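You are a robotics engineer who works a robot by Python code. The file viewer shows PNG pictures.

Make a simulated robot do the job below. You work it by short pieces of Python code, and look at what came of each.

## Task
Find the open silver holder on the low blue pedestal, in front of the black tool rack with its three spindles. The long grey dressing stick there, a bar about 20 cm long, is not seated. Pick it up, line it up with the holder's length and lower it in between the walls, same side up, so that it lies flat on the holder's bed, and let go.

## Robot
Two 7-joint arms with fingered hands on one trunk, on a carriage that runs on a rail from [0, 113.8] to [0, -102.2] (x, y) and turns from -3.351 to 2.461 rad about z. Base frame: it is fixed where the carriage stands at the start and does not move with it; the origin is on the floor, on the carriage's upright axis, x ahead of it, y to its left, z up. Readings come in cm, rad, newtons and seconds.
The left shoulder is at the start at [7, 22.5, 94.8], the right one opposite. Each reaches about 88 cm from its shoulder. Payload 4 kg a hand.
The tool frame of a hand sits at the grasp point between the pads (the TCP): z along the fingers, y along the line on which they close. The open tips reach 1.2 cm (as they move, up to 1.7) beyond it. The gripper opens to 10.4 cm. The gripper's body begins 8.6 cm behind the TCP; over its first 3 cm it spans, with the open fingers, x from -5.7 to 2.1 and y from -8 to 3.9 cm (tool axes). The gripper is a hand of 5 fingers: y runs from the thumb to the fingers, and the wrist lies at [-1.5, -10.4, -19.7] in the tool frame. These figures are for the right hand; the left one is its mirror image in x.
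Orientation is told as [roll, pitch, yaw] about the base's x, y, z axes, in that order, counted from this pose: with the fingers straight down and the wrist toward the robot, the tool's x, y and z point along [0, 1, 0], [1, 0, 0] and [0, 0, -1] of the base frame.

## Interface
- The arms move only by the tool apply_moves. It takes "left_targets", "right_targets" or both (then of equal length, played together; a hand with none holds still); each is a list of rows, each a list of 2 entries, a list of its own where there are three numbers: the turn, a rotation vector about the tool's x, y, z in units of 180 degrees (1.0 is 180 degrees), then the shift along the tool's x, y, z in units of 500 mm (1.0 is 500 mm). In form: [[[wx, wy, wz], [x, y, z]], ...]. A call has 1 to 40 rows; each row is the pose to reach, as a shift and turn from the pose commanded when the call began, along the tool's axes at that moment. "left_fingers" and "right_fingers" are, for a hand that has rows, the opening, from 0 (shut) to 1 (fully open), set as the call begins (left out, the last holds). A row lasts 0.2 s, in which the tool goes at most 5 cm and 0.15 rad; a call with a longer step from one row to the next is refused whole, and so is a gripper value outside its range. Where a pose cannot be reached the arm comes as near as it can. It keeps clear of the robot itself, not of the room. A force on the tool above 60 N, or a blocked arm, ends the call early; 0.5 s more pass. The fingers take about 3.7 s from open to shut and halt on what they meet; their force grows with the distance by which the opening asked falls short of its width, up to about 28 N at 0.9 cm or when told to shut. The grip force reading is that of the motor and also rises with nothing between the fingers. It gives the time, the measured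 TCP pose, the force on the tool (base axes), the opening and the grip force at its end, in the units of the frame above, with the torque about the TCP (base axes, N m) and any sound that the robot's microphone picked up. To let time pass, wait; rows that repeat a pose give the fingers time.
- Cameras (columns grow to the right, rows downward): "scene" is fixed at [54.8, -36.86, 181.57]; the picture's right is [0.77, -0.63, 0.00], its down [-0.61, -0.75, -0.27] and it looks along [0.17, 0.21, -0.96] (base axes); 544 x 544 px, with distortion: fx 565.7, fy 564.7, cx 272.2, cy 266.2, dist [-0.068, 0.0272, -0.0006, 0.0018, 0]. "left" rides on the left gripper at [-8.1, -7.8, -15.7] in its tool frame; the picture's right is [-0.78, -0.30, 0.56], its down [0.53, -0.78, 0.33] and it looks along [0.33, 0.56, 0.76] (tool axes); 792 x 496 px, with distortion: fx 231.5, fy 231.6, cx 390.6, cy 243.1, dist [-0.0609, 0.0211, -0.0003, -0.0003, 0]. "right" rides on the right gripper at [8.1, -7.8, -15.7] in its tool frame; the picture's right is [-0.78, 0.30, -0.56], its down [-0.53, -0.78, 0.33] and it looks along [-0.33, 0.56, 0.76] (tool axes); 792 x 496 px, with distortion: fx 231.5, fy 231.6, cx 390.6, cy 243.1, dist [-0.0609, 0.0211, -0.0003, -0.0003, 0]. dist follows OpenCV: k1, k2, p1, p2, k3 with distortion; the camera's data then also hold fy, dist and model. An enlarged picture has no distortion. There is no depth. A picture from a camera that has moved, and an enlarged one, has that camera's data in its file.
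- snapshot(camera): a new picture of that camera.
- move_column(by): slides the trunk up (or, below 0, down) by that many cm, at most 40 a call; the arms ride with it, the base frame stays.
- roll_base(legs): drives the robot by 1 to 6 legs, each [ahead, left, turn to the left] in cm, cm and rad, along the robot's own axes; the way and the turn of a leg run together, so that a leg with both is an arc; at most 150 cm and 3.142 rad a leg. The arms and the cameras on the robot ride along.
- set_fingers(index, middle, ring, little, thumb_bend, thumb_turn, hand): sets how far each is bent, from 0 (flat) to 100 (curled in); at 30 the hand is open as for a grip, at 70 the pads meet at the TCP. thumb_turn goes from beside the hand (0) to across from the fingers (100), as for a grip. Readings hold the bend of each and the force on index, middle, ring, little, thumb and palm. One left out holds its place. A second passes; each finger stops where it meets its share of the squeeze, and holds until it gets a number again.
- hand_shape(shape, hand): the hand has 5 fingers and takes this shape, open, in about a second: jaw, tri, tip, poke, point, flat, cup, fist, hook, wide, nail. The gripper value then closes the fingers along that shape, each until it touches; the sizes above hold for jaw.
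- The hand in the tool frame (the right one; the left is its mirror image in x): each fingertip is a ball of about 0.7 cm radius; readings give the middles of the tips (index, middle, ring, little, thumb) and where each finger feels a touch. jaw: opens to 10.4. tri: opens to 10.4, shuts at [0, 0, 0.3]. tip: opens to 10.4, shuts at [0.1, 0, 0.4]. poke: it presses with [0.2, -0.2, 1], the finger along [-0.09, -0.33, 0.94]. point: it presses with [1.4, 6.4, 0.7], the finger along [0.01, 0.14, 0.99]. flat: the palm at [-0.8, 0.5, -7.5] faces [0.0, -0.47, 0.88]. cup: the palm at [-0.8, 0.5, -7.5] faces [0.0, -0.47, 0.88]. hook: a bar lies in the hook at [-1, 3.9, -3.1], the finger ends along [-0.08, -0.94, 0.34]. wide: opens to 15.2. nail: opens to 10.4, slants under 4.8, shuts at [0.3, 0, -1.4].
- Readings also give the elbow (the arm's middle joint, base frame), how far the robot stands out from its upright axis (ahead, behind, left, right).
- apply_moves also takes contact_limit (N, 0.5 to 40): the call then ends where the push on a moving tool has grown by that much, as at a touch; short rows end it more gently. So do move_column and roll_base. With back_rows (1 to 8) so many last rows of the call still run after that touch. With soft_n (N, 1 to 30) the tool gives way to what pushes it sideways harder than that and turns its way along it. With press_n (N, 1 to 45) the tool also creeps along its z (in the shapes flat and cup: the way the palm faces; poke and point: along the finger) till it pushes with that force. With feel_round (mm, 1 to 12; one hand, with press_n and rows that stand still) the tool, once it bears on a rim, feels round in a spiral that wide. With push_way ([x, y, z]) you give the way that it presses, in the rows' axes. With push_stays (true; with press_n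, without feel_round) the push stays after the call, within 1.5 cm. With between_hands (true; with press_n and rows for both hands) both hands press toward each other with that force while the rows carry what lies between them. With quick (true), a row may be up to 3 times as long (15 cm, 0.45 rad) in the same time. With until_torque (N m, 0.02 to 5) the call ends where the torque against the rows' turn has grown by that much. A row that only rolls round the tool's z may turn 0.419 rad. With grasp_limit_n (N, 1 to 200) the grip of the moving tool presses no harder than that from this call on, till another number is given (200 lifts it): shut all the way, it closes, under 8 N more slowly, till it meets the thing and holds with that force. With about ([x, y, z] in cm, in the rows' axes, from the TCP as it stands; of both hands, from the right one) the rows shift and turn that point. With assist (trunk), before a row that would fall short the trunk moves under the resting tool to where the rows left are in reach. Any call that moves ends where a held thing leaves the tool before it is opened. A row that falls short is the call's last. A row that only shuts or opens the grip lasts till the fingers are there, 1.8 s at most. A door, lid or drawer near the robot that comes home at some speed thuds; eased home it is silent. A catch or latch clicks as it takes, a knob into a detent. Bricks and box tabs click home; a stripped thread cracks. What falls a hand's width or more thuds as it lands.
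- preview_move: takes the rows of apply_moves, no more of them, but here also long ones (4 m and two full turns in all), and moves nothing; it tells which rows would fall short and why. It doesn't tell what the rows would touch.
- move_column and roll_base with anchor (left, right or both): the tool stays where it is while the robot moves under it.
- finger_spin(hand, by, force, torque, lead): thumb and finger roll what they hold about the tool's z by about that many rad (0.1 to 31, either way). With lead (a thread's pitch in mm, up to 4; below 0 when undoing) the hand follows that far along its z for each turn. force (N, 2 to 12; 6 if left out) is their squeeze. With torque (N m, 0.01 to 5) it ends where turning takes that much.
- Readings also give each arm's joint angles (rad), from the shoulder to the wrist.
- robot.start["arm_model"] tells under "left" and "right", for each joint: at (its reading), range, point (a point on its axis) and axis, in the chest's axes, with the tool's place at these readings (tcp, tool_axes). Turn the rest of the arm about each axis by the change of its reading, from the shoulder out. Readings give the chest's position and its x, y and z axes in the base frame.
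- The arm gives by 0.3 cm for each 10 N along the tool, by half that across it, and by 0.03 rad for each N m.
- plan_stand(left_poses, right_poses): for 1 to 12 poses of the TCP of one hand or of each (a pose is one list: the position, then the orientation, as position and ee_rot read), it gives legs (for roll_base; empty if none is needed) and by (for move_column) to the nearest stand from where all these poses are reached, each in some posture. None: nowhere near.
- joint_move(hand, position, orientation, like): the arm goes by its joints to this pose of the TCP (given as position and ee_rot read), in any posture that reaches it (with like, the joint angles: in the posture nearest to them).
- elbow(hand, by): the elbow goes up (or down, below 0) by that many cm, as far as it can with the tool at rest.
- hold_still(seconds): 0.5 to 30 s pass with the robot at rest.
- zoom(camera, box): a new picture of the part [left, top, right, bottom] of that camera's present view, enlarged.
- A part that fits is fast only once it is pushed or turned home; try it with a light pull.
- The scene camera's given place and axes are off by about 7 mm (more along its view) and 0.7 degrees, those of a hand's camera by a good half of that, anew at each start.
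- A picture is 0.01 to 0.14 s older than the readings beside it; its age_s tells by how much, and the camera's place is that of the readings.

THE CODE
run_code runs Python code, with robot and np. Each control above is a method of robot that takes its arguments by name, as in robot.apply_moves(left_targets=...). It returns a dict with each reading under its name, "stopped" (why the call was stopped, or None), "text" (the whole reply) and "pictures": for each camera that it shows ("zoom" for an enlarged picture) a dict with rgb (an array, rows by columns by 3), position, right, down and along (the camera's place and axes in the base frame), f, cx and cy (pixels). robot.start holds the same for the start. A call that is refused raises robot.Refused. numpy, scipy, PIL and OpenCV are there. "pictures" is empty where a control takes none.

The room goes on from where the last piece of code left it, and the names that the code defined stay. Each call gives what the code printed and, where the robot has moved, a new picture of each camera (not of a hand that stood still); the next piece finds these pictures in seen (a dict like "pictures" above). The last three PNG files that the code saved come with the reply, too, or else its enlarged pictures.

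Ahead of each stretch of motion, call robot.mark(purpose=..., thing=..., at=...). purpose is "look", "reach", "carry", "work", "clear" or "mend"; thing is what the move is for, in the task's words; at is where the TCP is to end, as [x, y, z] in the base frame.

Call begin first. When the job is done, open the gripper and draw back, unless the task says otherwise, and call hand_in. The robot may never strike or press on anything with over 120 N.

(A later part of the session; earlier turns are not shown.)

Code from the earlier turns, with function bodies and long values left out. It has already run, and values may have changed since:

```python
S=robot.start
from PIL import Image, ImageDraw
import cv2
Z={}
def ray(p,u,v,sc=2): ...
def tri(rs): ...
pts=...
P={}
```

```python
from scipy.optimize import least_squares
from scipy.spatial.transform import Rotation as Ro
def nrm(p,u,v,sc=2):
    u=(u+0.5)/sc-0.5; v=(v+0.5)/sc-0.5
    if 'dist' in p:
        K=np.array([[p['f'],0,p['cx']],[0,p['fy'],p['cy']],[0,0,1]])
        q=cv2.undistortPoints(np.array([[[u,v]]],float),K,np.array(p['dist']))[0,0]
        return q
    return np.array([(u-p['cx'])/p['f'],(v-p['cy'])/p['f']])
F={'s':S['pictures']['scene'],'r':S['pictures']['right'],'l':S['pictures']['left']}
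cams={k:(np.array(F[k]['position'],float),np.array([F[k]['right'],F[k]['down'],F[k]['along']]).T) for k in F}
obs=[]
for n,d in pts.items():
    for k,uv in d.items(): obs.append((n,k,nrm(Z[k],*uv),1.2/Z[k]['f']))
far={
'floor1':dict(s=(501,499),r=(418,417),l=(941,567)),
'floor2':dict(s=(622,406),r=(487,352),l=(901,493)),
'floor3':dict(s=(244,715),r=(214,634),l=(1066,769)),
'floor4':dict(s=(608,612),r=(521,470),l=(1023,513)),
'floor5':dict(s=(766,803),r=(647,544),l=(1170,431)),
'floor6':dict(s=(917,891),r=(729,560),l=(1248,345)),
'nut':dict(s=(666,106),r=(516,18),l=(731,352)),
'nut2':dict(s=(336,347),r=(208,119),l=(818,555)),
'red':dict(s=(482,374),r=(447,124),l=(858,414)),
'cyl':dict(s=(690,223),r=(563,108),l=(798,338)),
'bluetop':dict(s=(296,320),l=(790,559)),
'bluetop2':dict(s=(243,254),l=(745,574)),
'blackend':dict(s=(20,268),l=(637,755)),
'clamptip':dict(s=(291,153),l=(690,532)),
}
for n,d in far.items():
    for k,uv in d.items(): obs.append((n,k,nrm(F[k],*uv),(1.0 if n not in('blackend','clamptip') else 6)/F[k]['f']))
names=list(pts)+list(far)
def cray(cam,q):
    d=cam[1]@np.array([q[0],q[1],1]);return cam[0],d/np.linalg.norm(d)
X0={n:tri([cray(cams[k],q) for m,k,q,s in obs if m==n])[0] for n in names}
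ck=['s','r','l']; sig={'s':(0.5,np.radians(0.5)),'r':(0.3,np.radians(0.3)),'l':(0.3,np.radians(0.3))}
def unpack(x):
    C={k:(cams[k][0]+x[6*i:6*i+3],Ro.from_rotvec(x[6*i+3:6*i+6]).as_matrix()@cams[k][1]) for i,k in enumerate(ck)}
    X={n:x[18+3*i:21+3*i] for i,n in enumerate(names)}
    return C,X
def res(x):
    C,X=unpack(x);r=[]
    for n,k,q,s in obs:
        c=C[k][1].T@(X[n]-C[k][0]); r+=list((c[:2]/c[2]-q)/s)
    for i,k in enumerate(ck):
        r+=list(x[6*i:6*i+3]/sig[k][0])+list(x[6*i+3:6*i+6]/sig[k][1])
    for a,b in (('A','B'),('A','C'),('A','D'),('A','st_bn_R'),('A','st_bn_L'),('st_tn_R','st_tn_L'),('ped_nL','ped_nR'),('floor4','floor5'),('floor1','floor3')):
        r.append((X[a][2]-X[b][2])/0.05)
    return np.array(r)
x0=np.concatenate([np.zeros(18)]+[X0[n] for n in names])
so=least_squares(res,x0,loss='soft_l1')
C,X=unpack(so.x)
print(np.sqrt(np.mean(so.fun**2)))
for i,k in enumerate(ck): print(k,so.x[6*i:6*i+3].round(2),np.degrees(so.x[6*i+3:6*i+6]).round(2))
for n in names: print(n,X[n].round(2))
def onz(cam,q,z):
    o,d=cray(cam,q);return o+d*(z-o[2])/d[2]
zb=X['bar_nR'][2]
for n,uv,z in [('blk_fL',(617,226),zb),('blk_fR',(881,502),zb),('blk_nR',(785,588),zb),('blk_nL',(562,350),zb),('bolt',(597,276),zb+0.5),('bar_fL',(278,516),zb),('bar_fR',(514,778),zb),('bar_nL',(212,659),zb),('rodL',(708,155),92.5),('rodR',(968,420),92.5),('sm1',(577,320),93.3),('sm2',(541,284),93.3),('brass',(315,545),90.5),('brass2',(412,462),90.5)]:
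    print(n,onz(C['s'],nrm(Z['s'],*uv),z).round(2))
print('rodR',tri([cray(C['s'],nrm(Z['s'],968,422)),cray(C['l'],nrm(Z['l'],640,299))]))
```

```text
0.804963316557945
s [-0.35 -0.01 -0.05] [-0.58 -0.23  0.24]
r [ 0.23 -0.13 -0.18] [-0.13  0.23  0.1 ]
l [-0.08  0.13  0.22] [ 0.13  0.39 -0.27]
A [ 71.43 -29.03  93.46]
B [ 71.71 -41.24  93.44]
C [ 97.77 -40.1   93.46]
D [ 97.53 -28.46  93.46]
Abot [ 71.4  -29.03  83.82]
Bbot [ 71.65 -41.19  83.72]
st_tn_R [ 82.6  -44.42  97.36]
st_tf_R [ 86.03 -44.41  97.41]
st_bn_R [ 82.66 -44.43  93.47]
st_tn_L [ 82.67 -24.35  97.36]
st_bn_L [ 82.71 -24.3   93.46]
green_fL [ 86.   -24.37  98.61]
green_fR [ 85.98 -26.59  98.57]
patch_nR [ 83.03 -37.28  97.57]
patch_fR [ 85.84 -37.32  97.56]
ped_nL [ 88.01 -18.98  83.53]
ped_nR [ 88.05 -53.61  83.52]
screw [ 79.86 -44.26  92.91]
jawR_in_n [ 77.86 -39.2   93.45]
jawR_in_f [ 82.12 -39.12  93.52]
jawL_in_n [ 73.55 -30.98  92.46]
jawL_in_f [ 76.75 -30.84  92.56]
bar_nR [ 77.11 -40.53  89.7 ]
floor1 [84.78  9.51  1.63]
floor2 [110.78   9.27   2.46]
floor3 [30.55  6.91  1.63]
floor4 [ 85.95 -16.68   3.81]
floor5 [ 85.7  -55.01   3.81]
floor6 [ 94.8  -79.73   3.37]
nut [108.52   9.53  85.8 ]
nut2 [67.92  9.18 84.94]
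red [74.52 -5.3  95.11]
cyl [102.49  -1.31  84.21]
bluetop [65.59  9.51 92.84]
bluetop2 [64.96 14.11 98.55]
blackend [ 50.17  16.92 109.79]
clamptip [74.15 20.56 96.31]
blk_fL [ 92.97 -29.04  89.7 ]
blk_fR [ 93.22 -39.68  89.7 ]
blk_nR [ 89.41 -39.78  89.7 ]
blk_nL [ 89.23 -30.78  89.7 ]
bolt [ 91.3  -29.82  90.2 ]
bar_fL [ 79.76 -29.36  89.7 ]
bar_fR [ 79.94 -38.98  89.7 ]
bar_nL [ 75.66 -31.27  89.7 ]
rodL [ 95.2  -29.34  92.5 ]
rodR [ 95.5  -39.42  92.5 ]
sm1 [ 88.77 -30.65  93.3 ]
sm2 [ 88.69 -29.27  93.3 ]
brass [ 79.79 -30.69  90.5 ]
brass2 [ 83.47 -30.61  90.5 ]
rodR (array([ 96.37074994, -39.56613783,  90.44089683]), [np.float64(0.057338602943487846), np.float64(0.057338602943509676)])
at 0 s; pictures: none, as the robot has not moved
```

```python
AM=S['arm_model']
def fk(q,h='right'):
    m=AM[h];R=np.eye(3);t=np.zeros(3);pp=[]
    for i in range(7):
        a=np.array(m['axis'][i]);a=a/np.linalg.norm(a);p=np.array(m['point'][i])
        pp.append(R@p+t)
        Ri=Ro.from_rotvec(a*(q[i]-m['at'][i])).as_matrix()
        t=R@(p-Ri@p)+t;R=R@Ri
    return R@np.array(m['tcp'])+t,R@np.array(m['tool_axes']).T,pp
R0=np.array([[0,1,0],[1,0,0],[0,0,-1.]]).T
def Rz(a): return Ro.from_euler('z',a).as_matrix()
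def Rt(rpy): return Ro.from_euler('xyz',rpy).as_matrix()@R0
def ik(p,R,q0,h='right',wmid=0.02):
    rg=np.array(AM[h]['range']);mid=rg.mean(1);hw=(rg[:,1]-rg[:,0])/2
    def f(q):
        t,Rq,_=fk(q,h)
        return np.concatenate([(t-p),30*Ro.from_matrix(Rq@R.T).as_rotvec(),0.1*(q-q0),wmid*((q-mid)/hw)**3*3])
    s=least_squares(f,np.clip(q0,rg[:,0]+1e-3,rg[:,1]-1e-3),bounds=(rg[:,0],rg[:,1]))
    return s.x,np.linalg.norm(s.fun[:6])
from scipy.spatial.transform import Slerp
def sim(yc,hd,up,yaw,h='right',verbose=False):
    Rc=Rz(hd);c=np.array([0,yc,94.75+up]);q=np.array(AM[h]['at']);rg=np.array(AM[h]['range'])
    t,R,_=fk(q,h);p=Rc@t+c
    way=[(p,hd),(np.array([84.3,-34.4,105]),0),(np.array([84.3,-34.4,96]),0),(np.array([84.3,-34.4,100]),0),(np.array([84,-34.9,100]),yaw),(np.array([84,-34.9,92.2]),yaw)]
    out=[]
    for (a,ya),(b,yb) in zip(way[:-1],way[1:]):
        n=int(max(np.linalg.norm(b-a)/5,abs(yb-ya)/0.2))+1;em=0
        for s in np.linspace(0,1,n+1)[1:]:
            q,e=ik(Rc.T@(a+(b-a)*s-c),Rc.T@Rt([0,0,ya+(yb-ya)*s]),q,h);em=max(em,e)
        out.append((q.copy(),em,Rc@fk(q,h)[2][3]+c))
    print(h,'yc',yc,'hd',hd,'up',up,'yaw',round(yaw,2),'start',p.round(1))
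    for i in (0,1,3,4): print('   ',out[i][0].round(2),round(out[i][1],2),out[i][2].round(0))
for a in [(-35,1.05,20,1.6),(-40,1.05,25,1.6),(-40,0.9,20,1.6),(-20,1.05,20,-1.54),(-20,0.8,22,-1.54)]: sim(*a)
for a in [(-45,-1.05,20,1.6),(-25,-1.05,20,-1.54)]: sim(*a,h='left')
for uv in [(950,900),(955,750),(875,540)]: print(onz(C['r'],nrm(F['r'],*uv),0).round(0))
for uv in [(640,950),(1545,128),(1390,112)]: print(onz(C['l'],nrm(F['l'],*uv),0).round(0))
```

```text
right yc -35 hd 1.05 up 20 yaw 1.6 start [ 57.1 -15.5 134.6]
    [ 1.82  1.64 -1.49  1.45 -2.1   1.44 -2.34] 0.0 [ 52. -57. 115.]
    [ 1.65  1.69 -1.61  1.5  -2.09  1.2  -2.19] 0.0 [ 51. -59. 115.]
    [-0.79  2.2  -0.79  0.72 -2.39 -1.43 -1.86] 14.64 [ 55. -42. 127.]
    [-0.96  2.13 -0.63  0.73 -2.39 -1.32 -1.94] 0.0 [ 56. -42. 123.]
right yc -40 hd 1.05 up 25 yaw 1.6 start [ 57.1 -20.5 139.6]
    [ 1.72  1.57 -1.57  1.46 -2.11  1.33 -2.18] 0.0 [ 54. -60. 120.]
    [ 1.54  1.57 -1.66  1.46 -2.13  1.11 -2.03] 0.0 [ 53. -60. 120.]
    [-0.94  2.23 -0.63  0.76 -2.36 -1.31 -1.87] 12.43 [ 55. -44. 130.]
    [-1.15  2.14 -0.38  0.71 -2.42 -1.21 -1.91] 0.0 [ 57. -45. 125.]
right yc -40 hd 0.9 up 20 yaw 1.6 start [ 59.4 -29.3 134.6]
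    [ 1.84  1.29 -1.61  1.34 -2.07  1.4  -2.21] 0.0 [ 54. -60. 118.]
    [ 1.67  1.33 -1.67  1.38 -2.1   1.22 -2.09] 0.0 [ 54. -61. 116.]
    [ 2.43  1.37 -2.57  1.69 -1.83  0.72 -3.  ] 20.9 [ 52. -64. 120.]
    [ 2.18  1.36 -2.57  1.63 -1.94  0.45 -3.  ] 20.13 [ 53. -63. 118.]
right yc -20 hd 1.05 up 20 yaw -1.54 start [ 57.1  -0.5 134.6]
    [ 1.71  1.9  -1.34  1.41 -2.    1.36 -2.63] 0.0 [ 47. -49. 114.]
    [ 1.6   1.96 -1.55  1.45 -1.95  1.07 -2.51] 0.0 [ 45. -51. 114.]
    [ 1.31  1.53 -1.12  1.03 -2.3   2.   -1.25] 0.0 [ 54. -39. 115.]
    [ 1.17  1.54 -1.24  1.04 -2.11  1.81 -1.1 ] 0.0 [ 54. -39. 114.]
right yc -20 hd 0.8 up 22 yaw -1.54 start [ 60.2 -15.3 136.6]
    [ 1.78  1.55 -1.54  1.37 -1.99  1.27 -2.51] 0.0 [ 47. -52. 117.]
    [ 1.6   1.57 -1.63  1.4  -1.99  1.03 -2.39] 0.0 [ 47. -53. 117.]
    [ 1.68  1.12 -1.66  0.87 -2.12  1.91 -1.17] 0.0 [ 54. -39. 118.]
    [ 1.55  1.11 -1.73  0.86 -2.02  1.75 -1.07] 0.0 [ 54. -39. 116.]
left yc -45 hd -1.05 up 20 yaw 1.6 start [ 23.1 -91.7 138.6]
    [ 1.87  1.84 -1.45  1.44  1.07 -1.42  0.57] 0.0 [ 48. -17. 113.]
    [ 1.77  1.9  -1.65  1.49  1.1  -1.15  0.7 ] 0.0 [ 47. -16. 113.]
    [ 1.95  1.42 -1.87  0.97  1.01 -2.01  2.04] 0.0 [ 55. -29. 117.]
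    [ 1.73  1.43 -1.87  0.98  1.14 -1.84  2.15] 0.0 [ 55. -29. 115.]
left yc -25 hd -1.05 up 20 yaw -1.54 start [ 23.1 -71.7 138.6]
    [ 1.94  1.45 -1.69  1.38  1.04 -1.45  0.95] 0.0 [ 55.  -8. 117.]
    [ 1.74  1.49 -1.73  1.43  1.02 -1.25  1.08] 0.0 [ 55.  -7. 115.]
    [ 1.61  1.35 -1.41  0.78  2.   -1.4  -1.08] 0.0 [ 56. -12. 115.]
    [ 1.38  1.36 -1.4   0.8   2.14 -1.23 -1.17] 0.0 [ 56. -11. 113.]
[  29. -204.    0.]
[  76. -198.    0.]
[ 137. -137.    0.]
[ 20. 155.   0.]
[ 106. -137.    0.]
[ 129. -135.    0.]
at 0 s; pictures: none, as the robot has not moved
```

```python
for a in [(0,0.9,22,-1.54),(0,0.8,22,-1.54),(0,0.9,26,-1.54),(-10,0.85,22,-1.54),(-12,0.85,25,-1.54)]: sim(*a)
```

```text
right yc 0 hd 0.9 up 22 yaw -1.54 start [ 59.4  10.7 136.6]
    [ 1.21  1.94 -1.18  1.11 -1.57  1.02 -3.  ] 1.0 [ 41. -36. 121.]
    [ 1.44  1.92 -1.56  1.11 -1.57  0.84 -3.  ] 0.71 [ 42. -36. 118.]
    [ 1.09  1.54 -0.92  0.8  -2.35  1.73 -1.54] 0.0 [ 50. -27. 117.]
    [ 0.92  1.53 -1.07  0.79 -2.13  1.54 -1.41] 0.0 [ 50. -27. 116.]
right yc 0 hd 0.8 up 22 yaw -1.54 start [ 60.2   4.7 136.6]
    [ 1.    1.8  -0.96  1.07 -1.58  1.04 -3.  ] 0.31 [ 42. -37. 121.]
    [ 1.11  1.78 -1.31  1.09 -1.48  0.8  -3.  ] 0.04 [ 42. -37. 120.]
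    [ 1.29  1.37 -1.01  0.76 -2.47  1.77 -1.56] 0.0 [ 51. -28. 115.]
    [ 1.14  1.37 -1.14  0.75 -2.27  1.6  -1.43] 0.0 [ 50. -28. 114.]
right yc 0 hd 0.9 up 26 yaw -1.54 start [ 59.4  10.7 140.6]
    [ 1.31  1.93 -1.35  1.12 -1.57  0.94 -3.  ] 0.74 [ 41. -36. 124.]
    [ 1.55  1.9  -1.73  1.1  -1.57  0.76 -3.  ] 0.56 [ 42. -36. 121.]
    [ 1.17  1.55 -1.19  0.8  -2.2   1.63 -1.46] 0.0 [ 50. -27. 120.]
    [ 1.01  1.5  -1.31  0.75 -2.03  1.44 -1.36] 0.0 [ 51. -26. 119.]
right yc -10 hd 0.85 up 22 yaw -1.54 start [ 59.8  -2.3 136.6]
    [ 1.74  1.75 -1.44  1.28 -1.91  1.24 -2.77] 0.0 [ 44. -45. 116.]
    [ 1.59  1.78 -1.62  1.31 -1.84  0.95 -2.68] 0.0 [ 43. -46. 117.]
    [ 1.53  1.37 -1.41  0.92 -2.28  1.87 -1.34] 0.0 [ 52. -35. 117.]
    [ 1.39  1.37 -1.5   0.91 -2.14  1.7  -1.22] 0.0 [ 52. -35. 115.]
right yc -12 hd 0.85 up 25 yaw -1.54 start [ 59.8  -4.3 139.6]
    [ 1.69  1.75 -1.51  1.33 -1.91  1.15 -2.69] 0.0 [ 44. -47. 119.]
    [ 1.53  1.76 -1.67  1.33 -1.86  0.87 -2.58] 0.0 [ 44. -47. 120.]
    [ 1.49  1.35 -1.46  0.94 -2.21  1.82 -1.25] 0.0 [ 52. -36. 119.]
    [ 1.35  1.32 -1.54  0.9  -2.09  1.65 -1.15] 0.0 [ 53. -35. 118.]
at 0 s; pictures: none, as the robot has not moved
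```

```python
robot.mark(purpose="reach",thing="long grey dressing stick",at=[84.3,-34.4,96.0])
r=robot.move_column(by=25,anchor='right')
def show(r,keys=('stopped','clock','right_position','right_ee_rot','right_ft_force','right_torque','right_grip_width','right_grasp_force','right_finger forces','right_fingertips','right_joint angles','right_elbow','robot x, y, heading','chest position')):
    for k in keys:
        if k in r: print(k,r[k])
show(r)
if r['stopped'] is None:
    r=robot.roll_base(legs=[[0,-14,0],[0,0,0.85]])
    print(r['text'])
```

```text
stopped None
clock 4.1
right_position [45.18, -39.83, 114.57]
right_ee_rot [0.001, 0.002, -0.001]
right_ft_force [0.4, -0.6, -0.3]
right_torque [0.02, 0.03, 0.01]
right_grip_width 10.36
right_grasp_force 0.0
right_finger forces [0.0, 0.0, 0.1, 0.0, 0.0, 0.0]
right_fingertips [[0.56, 5.83, 0.27], [-1.0, 5.9, 0.43], [-2.73, 5.91, -0.03], [-4.32, 5.71, -1.91], [0.01, -5.86, 0.19]]
right_joint angles [1.812, 1.536, -1.325, 2.087, -1.662, 1.44, -2.585]
right_elbow [9.98, -56.33, 120.87]
robot x, y, heading [0.03, -0.14, -0.002]
chest position [0.01, 0.01, 119.68]
clock: 7.8
left_position: [36.8, 22.87, 143.54]
left_ee_rot: [0.001, 0.001, 0.85]
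left_ft_force: [-0.4, 0.1, 0.9]
left_torque: [0.05, -0.01, 0.02]
left_grip_width: 10.33
left_grasp_force: 0.0
left_shape: jaw
left_bend: [30.0, 30.0, 30.0, 30.0, 30.0, 97.0]
left_finger forces: [0.0, 0.0, 0.0, 0.0, 0.0, 0.0]
left_fingertips: [[-0.6, 5.8, 0.25], [1.16, 5.91, 0.47], [2.76, 5.97, 0.0], [4.36, 5.73, -1.95], [-0.05, -5.82, 0.18]]
left_joint angles: [2.217, -0.028, -1.016, 0.939, 1.22, -2.011, 0.89]
left_elbow: [7.19, 24.33, 141.16]
right_position: [59.94, -6.22, 114.47]
right_ee_rot: [0.0, 0.0, 0.848]
right_ft_force: [0.3, -0.7, 1.0]
right_torque: [0.03, 0.02, 0.0]
right_grip_width: 10.36
right_grasp_force: 0.0
right_shape: jaw
right_bend: [30.0, 30.0, 30.0, 30.0, 30.0, 97.0]
right_finger forces: [0.0, 0.1, 0.0, 0.1, 0.1, 0.1]
right_fingertips: [[0.56, 5.83, 0.27], [-1.0, 5.9, 0.43], [-2.73, 5.91, -0.03], [-4.32, 5.71, -1.91], [0.01, -5.86, 0.19]]
right_joint angles: [1.813, 1.534, -1.323, 2.087, -1.662, 1.443, -2.585]
right_elbow: [49.0, -43.72, 120.92]
trunk travel left (down, up): [-69.2, 24.8]
robot x, y, heading: [-0.12, -14.19, 0.852]
stands out: [120.6, 91.1, 108.4, 82.5]
chest position: [0.02, -13.86, 119.65]
chest axes: [[0.6615, 0.75, 0.0002], [-0.75, 0.6615, 0.0005], [0.0003, -0.0005, 1.0]]
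at 8 s; pictures: scene, right, left
```

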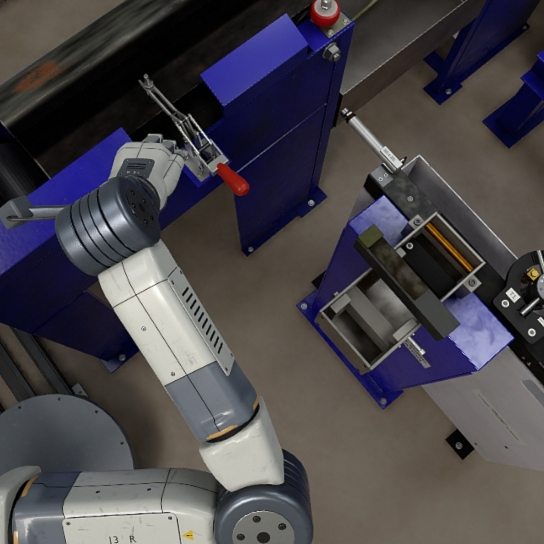

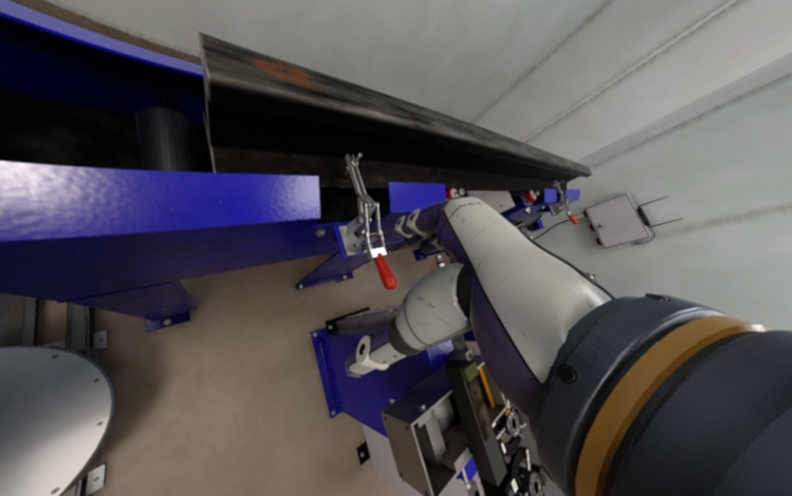

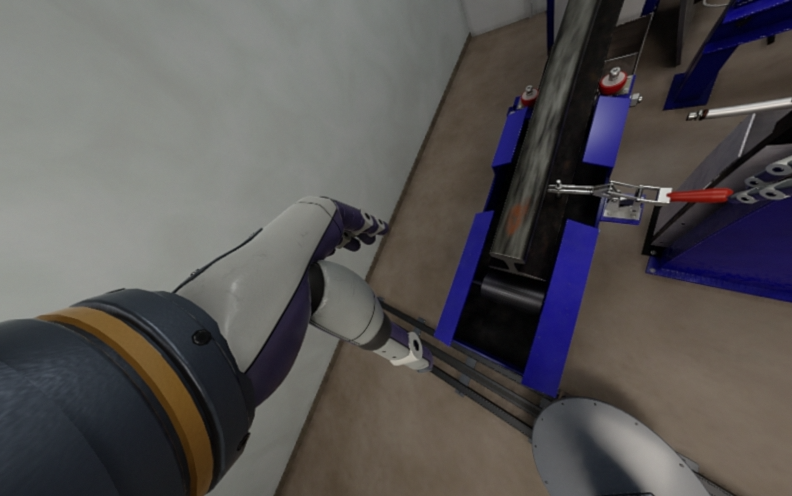

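```python
last=r
cur=[np.array(r['right_position'],float),Rt(r['right_ee_rot'])]
def torows(poses,base=None):
    p0,Rr=base or cur
    return [[list(Ro.from_matrix(Rr.T@R).as_rotvec()/np.pi),list(Rr.T@(np.array(p)-p0)/50)] for p,R in poses]
plan=[([84.3,-34.4,105],Rt([0,0,0])),([84.3,-34.4,95.8],Rt([0,0,0])),([84.3,-34.4,99.5],Rt([0,0,0])),([84,-34.9,99.5],Rt([0,0,-1.54])),([84,-34.9,92],Rt([0,0,-1.54]))]
print(robot.preview_move(right_targets=torows(plan))['text'])
def zsave(cam,box,name,g=0.6):
    p=robot.zoom(camera=cam,box=box)['pictures']['zoom']
    im=((p['rgb'].astype(float)/255)**g*255).astype(np.uint8)
    Image.fromarray(im).resize((im.shape[1]*2,im.shape[0]*2),Image.BICUBIC).save(name+'.png')
    Z[name]=p
    return p
zsave('right',[350,350,580,495],'r1')
```

```text
every row is in reach
right fingertips at the last pose, as now bent (base frame): [[84.7, -40.7, 91.9], [83.0, -40.8, 91.8], [81.3, -40.9, 92.2], [79.8, -40.7, 94.1], [83.8, -29.0, 92.0]]
at 8 s; pictures: scene, r1.png
```

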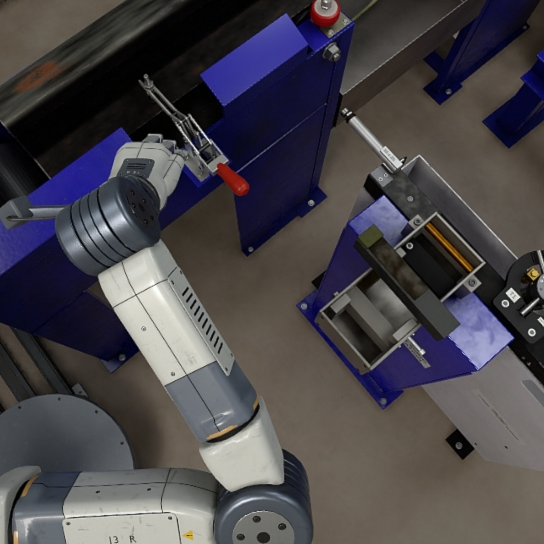

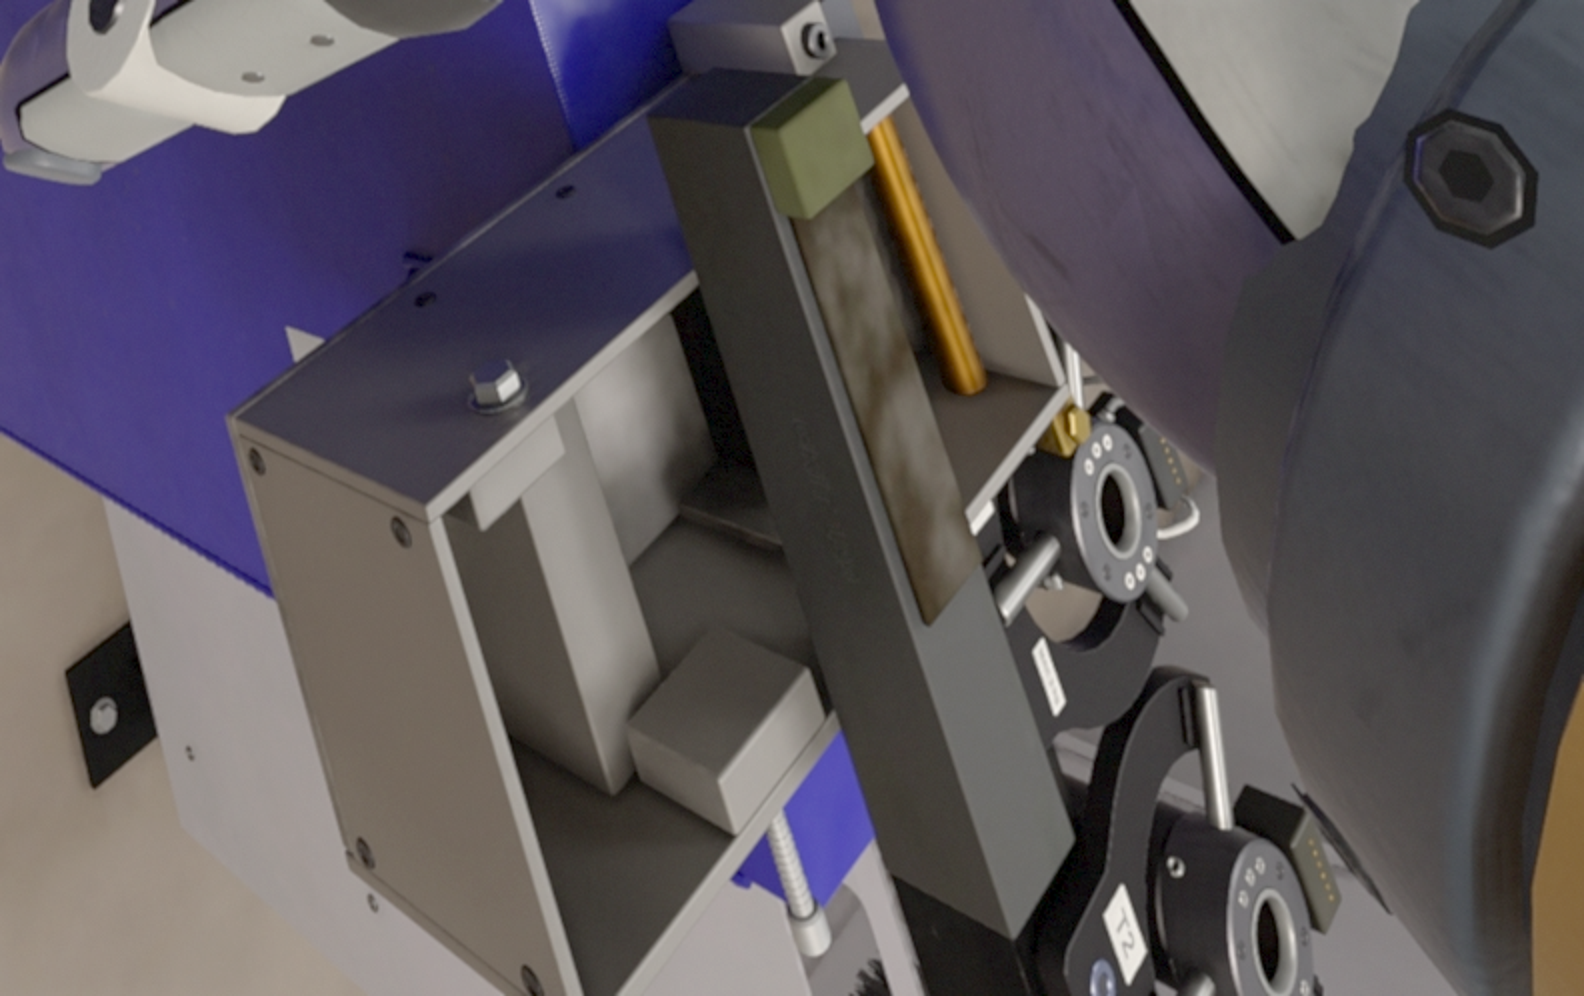

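```python
def ease(n):
    s=np.arange(1,n+1)/n
    return 0.5-0.5*np.cos(np.pi*s)
def go(poses,**kw):
    global cur,last
    r=robot.apply_moves(right_targets=torows(poses),**kw)
    last=r
    if r['stopped'] is None: cur=[np.array(poses[-1][0],float),poses[-1][1]]
    else: cur=[np.array(r['right_position'],float),Rt(r['right_ee_rot'])]
    show(r);return r
robot.mark(purpose="reach",thing="long grey dressing stick",at=[84.3,-34.4,96.0])
r=robot.hand_shape(shape='tri',hand='right')
print(r['right_fingertips'],r['right_bend'],r['right_position'])
a=cur[0].copy();b=np.array([84.3,-34.3,103.5])
poses=[]
for s in ease(14):
    p=a+(b-a)*s; p[2]=a[2]+(b[2]-a[2])*s**2
    poses.append((p,Rt([0,0,0.848*(1-s)])))
r=go(poses,right_fingers=0.62)
zsave('right',[230,90,560,400],'r2')
zsave('scene',[310,200,490,380],'s2')
```

```text
[[0.89, 5.78, 0.3], [-0.86, 5.88, 0.39], [-2.54, -0.66, -5.25], [-3.71, -0.89, -5.71], [0.01, -5.86, 0.19]] [31.0, 30.0, 93.0, 93.0, 30.0, 97.0] [59.86, -6.19, 114.58]
stopped None
clock 11.9
right_position [84.13, -34.35, 103.65]
right_ee_rot [0.0, 0.006, 0.005]
right_ft_force [-0.1, 0.4, 0.0]
right_torque [0.0, 0.01, 0.0]
right_grip_width 6.46
right_grasp_force 0.1
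right_finger forces [0.0, 0.0, 0.0, 0.1, 0.0, 0.1]
right_fingertips [[0.92, 3.92, 0.47], [-0.85, 3.95, 0.39], [-2.5, -0.73, -5.49], [-3.71, -0.79, -6.31], [-0.04, -3.93, 0.25]]
right_joint angles [1.63, 1.733, -1.499, 1.358, -1.909, 1.126, -2.621]
right_elbow [44.71, -48.15, 119.42]
robot x, y, heading [-0.12, -14.19, 0.852]
chest position [-0.01, -13.77, 119.63]
at 12 s; pictures: scene, right, r2.png, s2.png
```

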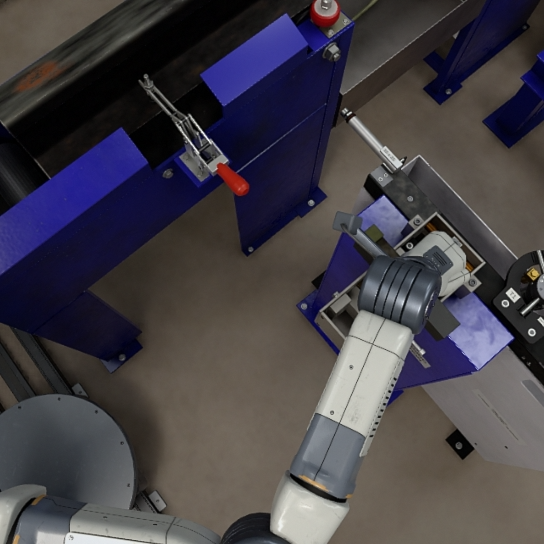

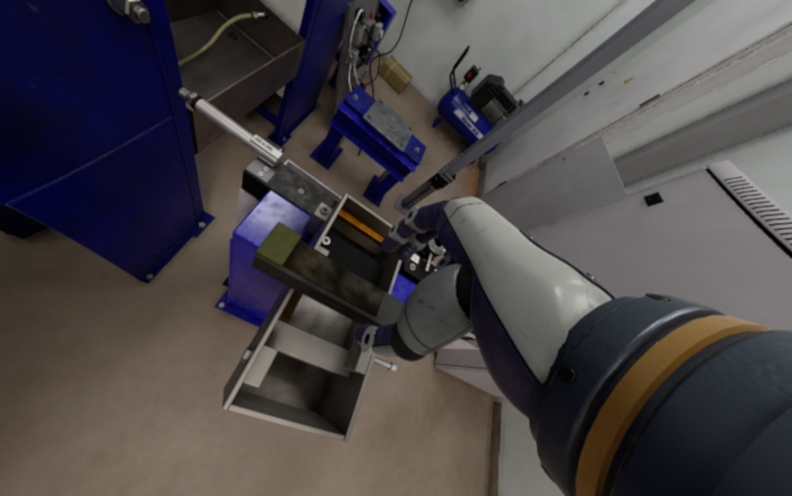

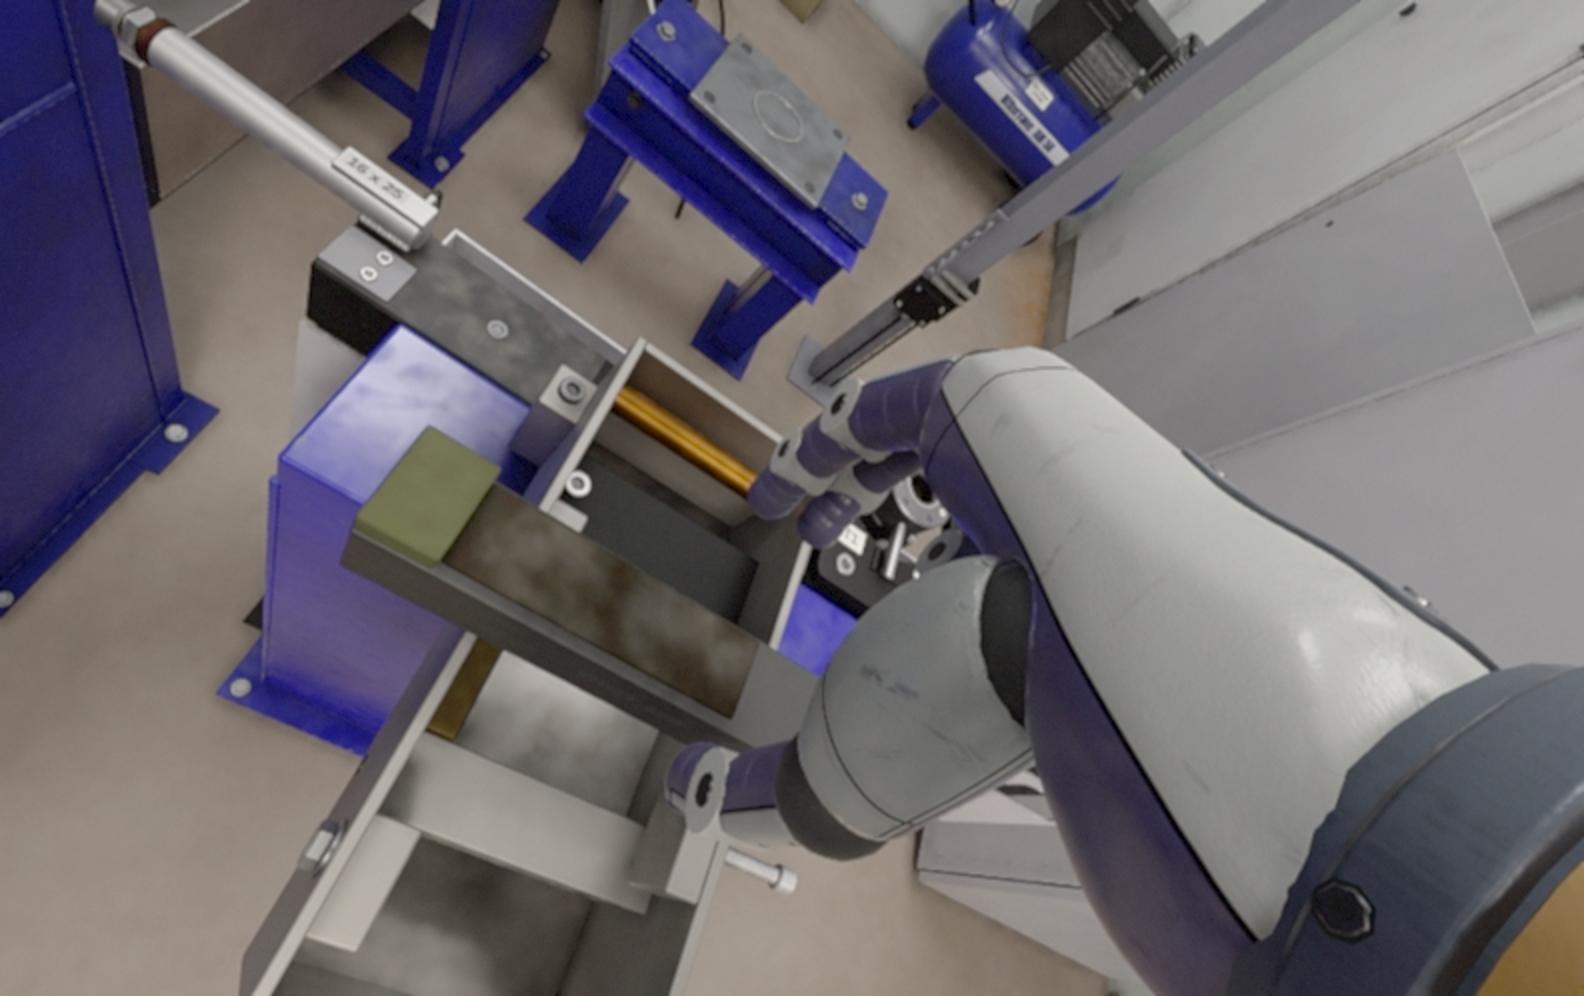

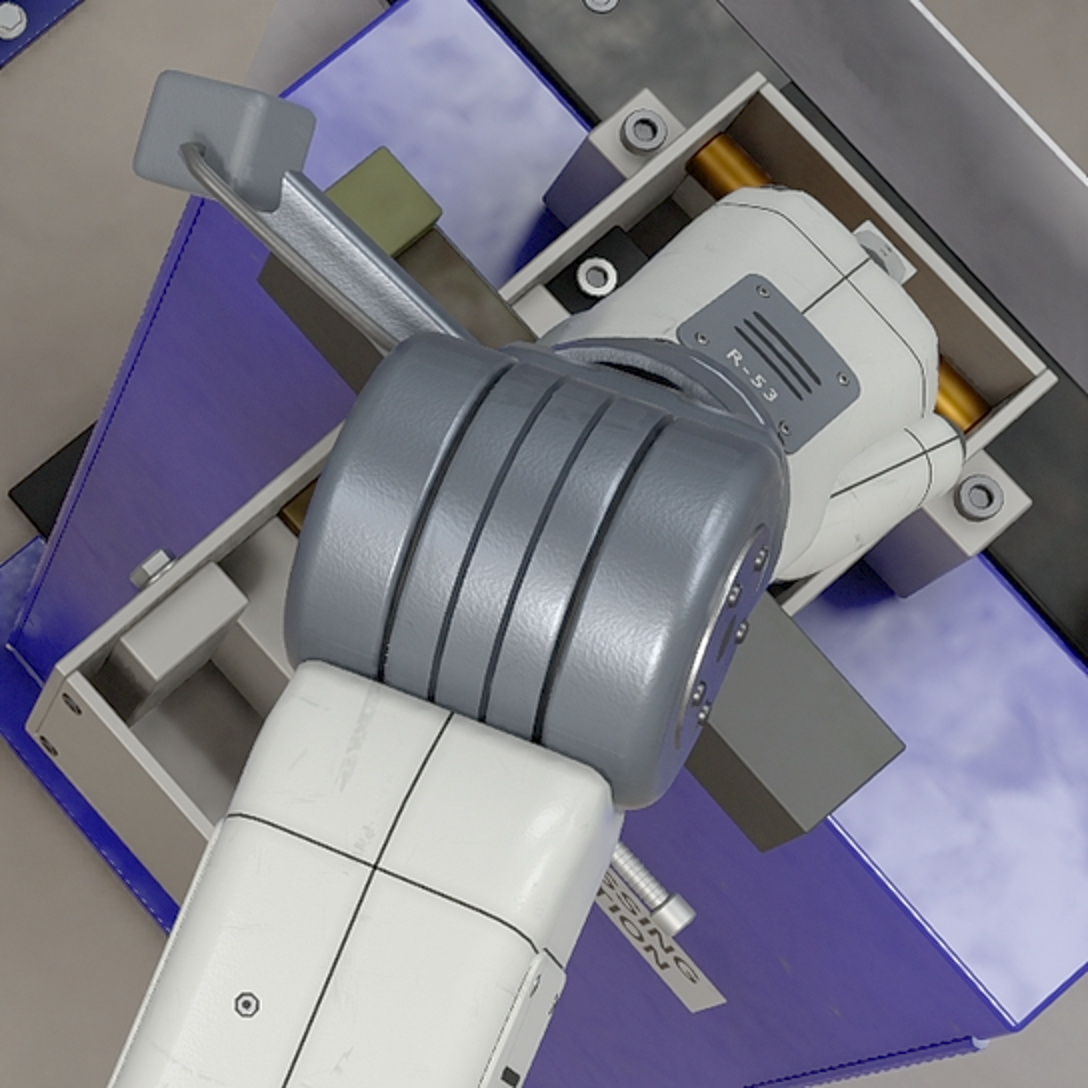

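```python
zsave('right',[235,185,425,325],'r2a')
zsave('right',[210,290,420,450],'r2b')
for k in ('r','r1','r2','r2a'): print(k,{a:v for a,v in Z[k].items() if a!='rgb'})
```

```text
r {'position': array([ 37.47, -31.64, 130.48]), 'right': array([ 0.2972, -0.7754,  0.5572]), 'down': array([-0.7767, -0.5357, -0.3314]), 'along': array([ 0.5554, -0.3342, -0.7615]), 'f': 858.3, 'cx': 493.7, 'cy': 583.7, 'age_s': 0.022}
r1 {'position': array([ 48.55,  -6.69, 130.28]), 'right': array([ 0.7779, -0.2905,  0.5571]), 'down': array([-0.1118, -0.9366, -0.3323]), 'along': array([ 0.6182,  0.1962, -0.7611]), 'f': 742.3, 'cx': 145.8, 'cy': -347.6, 'age_s': 0.044}
r2 {'position': array([ 76.31, -26.08, 119.45]), 'right': array([ 0.3018, -0.7759,  0.554 ]), 'down': array([-0.7751, -0.538 , -0.3313]), 'along': array([ 0.5551, -0.3294, -0.7637]), 'f': 356.7, 'cx': 388.4, 'cy': 245.6, 'age_s': 0.026}
r2a {'position': array([ 76.31, -26.08, 119.45]), 'right': array([ 0.3018, -0.7759,  0.554 ]), 'down': array([-0.7751, -0.538 , -0.3313]), 'along': array([ 0.5551, -0.3294, -0.7637]), 'f': 800.8, 'cx': 613.0, 'cy': 206.1, 'age_s': 0.026}
at 12 s; pictures: r2a.png, r2b.png
```

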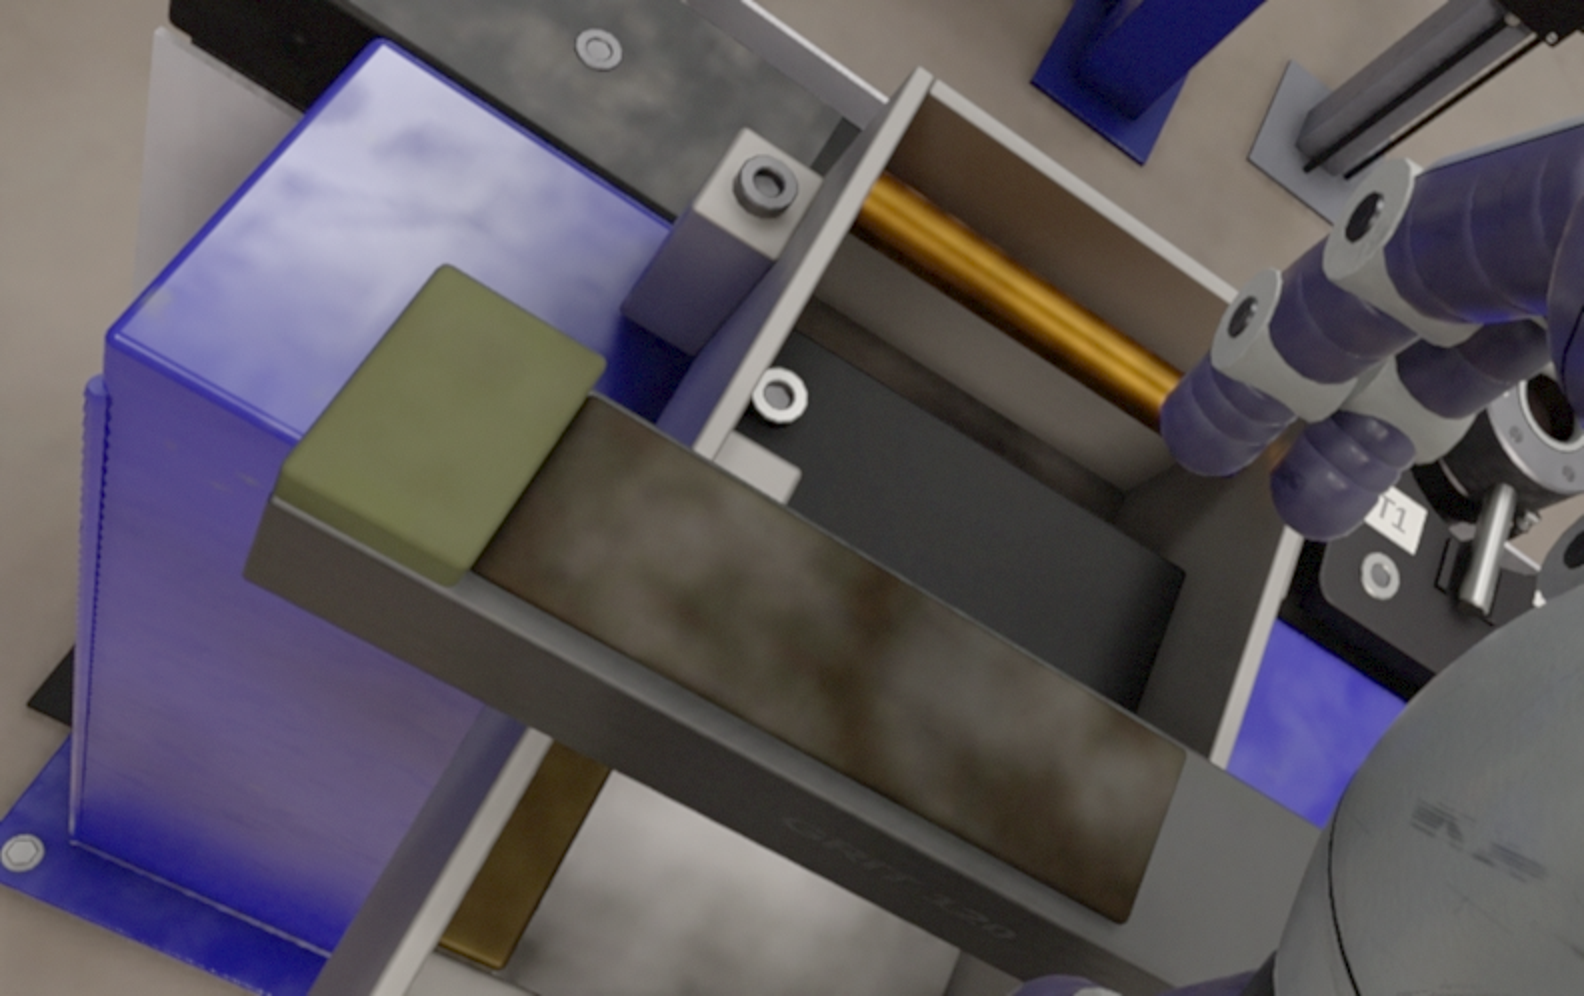

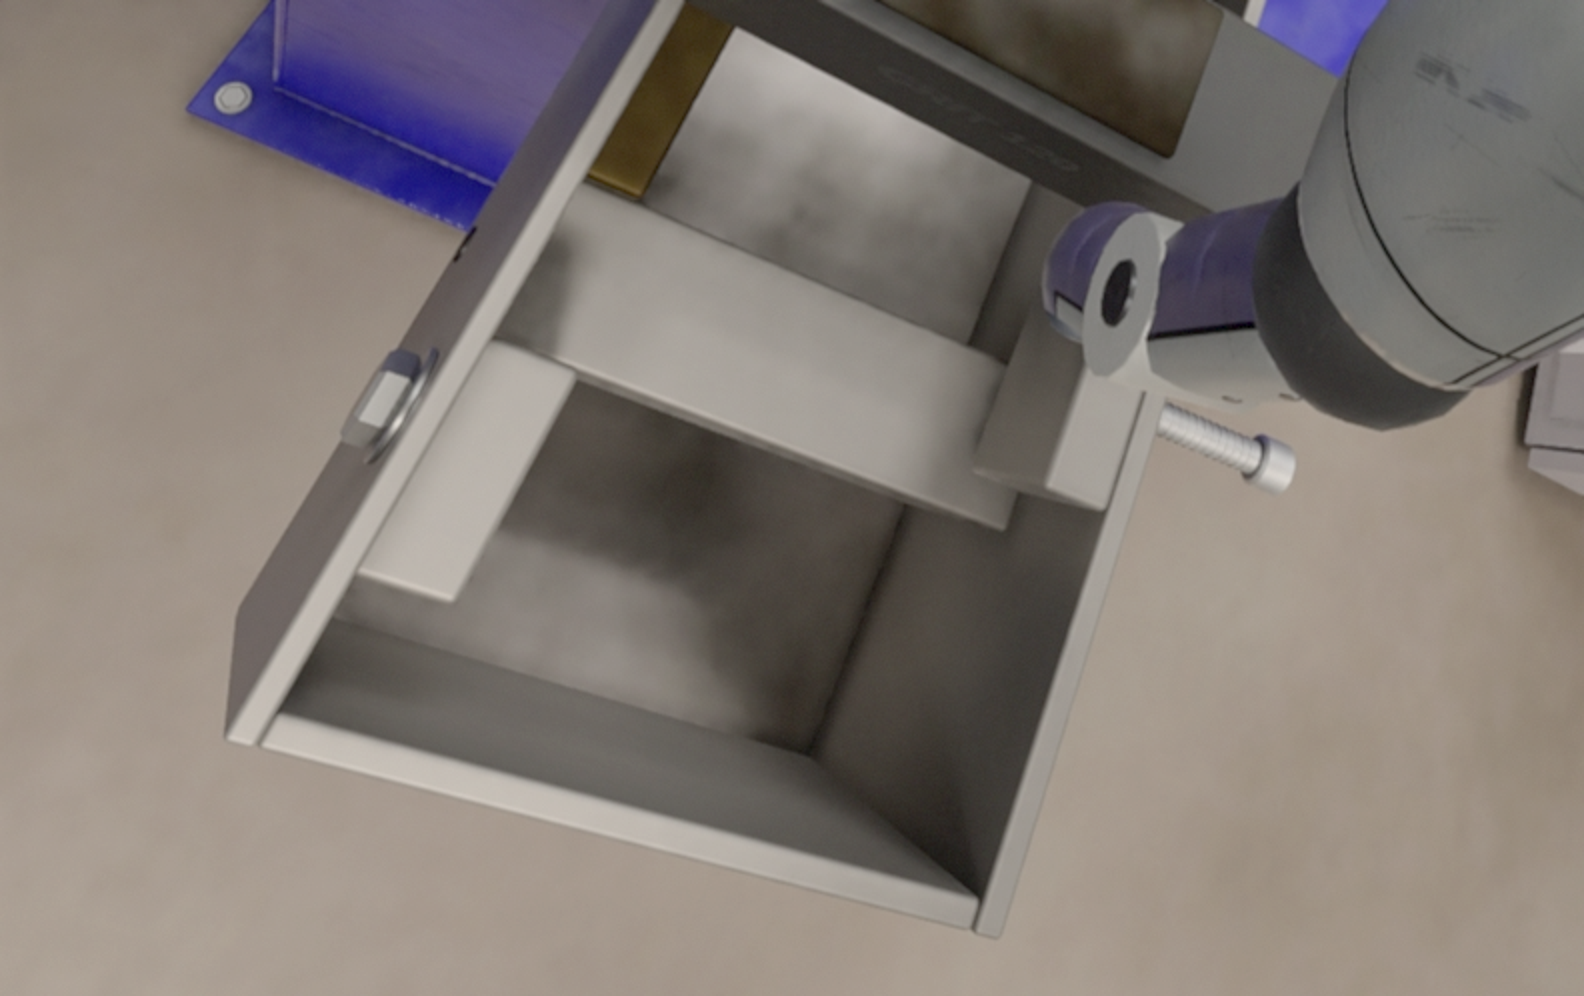

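```python
def addobs(view,zname,d,px=1.5):
    p=Z[zname]
    if view not in cams: cams[view]=(np.array(p['position'],float),np.array([p['right'],p['down'],p['along']]).T)
    for n,uv in d.items(): obs.append((n,view,nrm(p,*uv),px/p['f']))
addobs('r1','r1',{'A':(428,510),'Abot':(227,417),'Bbot':(352,868),'st_tn_R':(1011,938),'st_tf_R':(1074,838),'st_bn_R':(893,873),'st_tn_L':(747,126),'st_bn_L':(648,117),'green_fL':(844,79),'green_fR':(874,163),'patch_nR':(931,623),'patch_fR':(982,562),'screw':(811,932),'jawR_in_n':(721,777),'jawR_in_f':(808,669),'jawL_in_n':(482,529),'jawL_in_f':(564,451),'bar_nR':(615,795),'rodR':(966,381),'floor6':(103,715)})
addobs('r2','r2a',{'D':(919,66),'st_tn_L':(274,498),'st_bn_L':(244,576),'green_fL':(443,263),'green_fR':(606,358),'patch_nR':(1126,922),'patch_fR':(1186,752),'ped_nL':(110,335),'floor4':(22,853),'blk_fR':(1185,574),'bolt':(780,395),'sm1':(801,470),'brass':(503,967),'lugL':(768,184)})
addobs('r2','r2b',{'A':(225,740),'B':(999,937),'jawL_in_n':(453,600),'jawL_in_f':(576,373),'jawR_in_n':(1044,488),'bar_nR':(1005,528),'screw':(1272,463),'inB':(977,901)})
addobs('r2','r2',{'floor2':(176,433),'floor1':(4,598)})
addobs('s','s',{'blk_fR':(881,502),'bolt':(597,276),'sm1':(577,320),'brass':(315,545),'lugL':(646,130),'rodR':(968,422),'inB':(363,996)})
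addobs('l','l',{'rodR':(640,299)})
def bundle():
    global C,X
    names=sorted({o[0] for o in obs}); names=[n for n in names if sum(o[0]==n for o in obs)>1]
    views=list(cams); rv=[v for v in views if v[0]=='r']
    X0={n:tri([cray(cams[k],q) for m,k,q,s in obs if m==n])[0] for n in names}
    nb=18+6*len(rv)
    def unpack(x):
        C={}
        for v in views:
            i='srl'.index(v[0]);p,R=cams[v]
            p=p+R@x[6*i:6*i+3];R=R@Ro.from_rotvec(x[6*i+3:6*i+6]).as_matrix()
            if v in rv:
                j=18+6*rv.index(v);p=p+x[j:j+3];R=Ro.from_rotvec(x[j+3:j+6]).as_matrix()@R
            C[v]=(p,R)
        return C,{n:x[nb+3*i:nb+3*i+3] for i,n in enumerate(names)}
    def res(x):
        C,X=unpack(x);r=[]
        for n,k,q,s in obs:
            if n not in X: continue
            c=C[k][1].T@(X[n]-C[k][0]); r+=list((c[:2]/c[2]-q)/s)
        for i,k in enumerate('srl'): r+=list(x[6*i:6*i+3]/sig[k][0])+list(x[6*i+3:6*i+6]/sig[k][1])
        for j in range(len(rv)): r+=list(x[18+6*j:21+6*j]/0.08)+list(x[21+6*j:24+6*j]/0.002)
        for a,b in (('A','B'),('A','C'),('A','D'),('A','st_bn_R'),('A','st_bn_L'),('st_tn_R','st_tn_L'),('ped_nL','ped_nR'),('floor4','floor5')):
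            r.append((X[a][2]-X[b][2])/0.06)
        return np.array(r)
    so=least_squares(res,np.concatenate([np.zeros(nb)]+[X0[n] for n in names]),loss='soft_l1',x_scale='jac')
    C,X=unpack(so.x)
    print(np.sqrt(np.mean(so.fun**2)))
    for i,k in enumerate(list('srl')+rv): print(k,so.x[6*i:6*i+3].round(2),np.degrees(so.x[6*i+3:6*i+6]).round(2))
    return so.x[:18]
mount=bundle()
for n in X: print(n,X[n].round(2))
```

```text
0.7103652579197468
s [-0.15  0.12 -0.37] [-0.35  0.54 -0.58]
r [0.13 0.1  0.47] [-0.06 -0.03 -0.36]
l [-0.15  0.14 -0.04] [-0.24  0.16  0.23]
r [ 0.01  0.01 -0.03] [-0.04  0.03  0.02]
r1 [ 0.01 -0.    0.  ] [ 0.04 -0.03  0.02]
r2 [-0.01 -0.02  0.01] [ 0.01  0.04 -0.02]
A [ 71.8  -29.13  92.93]
Abot [ 71.8  -29.16  83.12]
B [ 72.13 -41.47  92.89]
Bbot [ 72.09 -41.45  83.05]
C [ 98.47 -40.25  92.93]
D [ 98.19 -28.49  92.92]
bar_nR [ 77.62 -40.77  89.08]
blackend [ 50.15  17.18 109.42]
blk_fR [ 93.83 -39.86  89.12]
bluetop [65.78  9.8  92.19]
bluetop2 [65.13 14.45 97.94]
bolt [ 91.9  -29.89  89.59]
brass [ 80.36 -30.79  89.65]
clamptip [74.39 20.98 95.71]
cyl [103.14  -1.03  83.51]
floor1 [85.4   9.78 -0.46]
floor2 [111.78   9.67   0.34]
floor3 [30.22  7.37 -1.96]
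floor4 [ 86.66 -16.87   1.74]
floor5 [ 86.53 -55.62   1.74]
floor6 [ 95.76 -80.61   1.55]
green_fL [ 86.49 -24.34  98.08]
green_fR [ 86.52 -26.64  98.07]
inB [ 72.47 -40.87  92.84]
jawL_in_f [ 77.22 -30.96  91.94]
jawL_in_n [ 73.9  -31.06  91.92]
jawR_in_f [ 82.64 -39.31  92.97]
jawR_in_n [ 78.33 -39.38  92.92]
lugL [ 96.21 -27.46  89.17]
nut [109.19   9.95  85.1 ]
nut2 [68.14  9.46 84.23]
patch_fR [ 86.42 -37.47  97.08]
patch_nR [ 83.55 -37.43  97.1 ]
ped_nL [ 88.55 -18.92  82.86]
ped_nR [ 88.72 -53.96  82.86]
red [74.85 -5.14 94.54]
rodR [ 97.07 -39.71  89.86]
screw [ 80.39 -44.52  92.35]
sm1 [ 89.7  -30.66  91.75]
st_bn_L [ 83.13 -24.34  92.95]
st_bn_R [ 83.18 -44.67  92.98]
st_tf_R [ 86.63 -44.64  96.88]
st_tn_L [ 83.15 -24.37  96.84]
st_tn_R [ 83.15 -44.66  96.83]
at 12 s; pictures: none, as the robot has not moved
```

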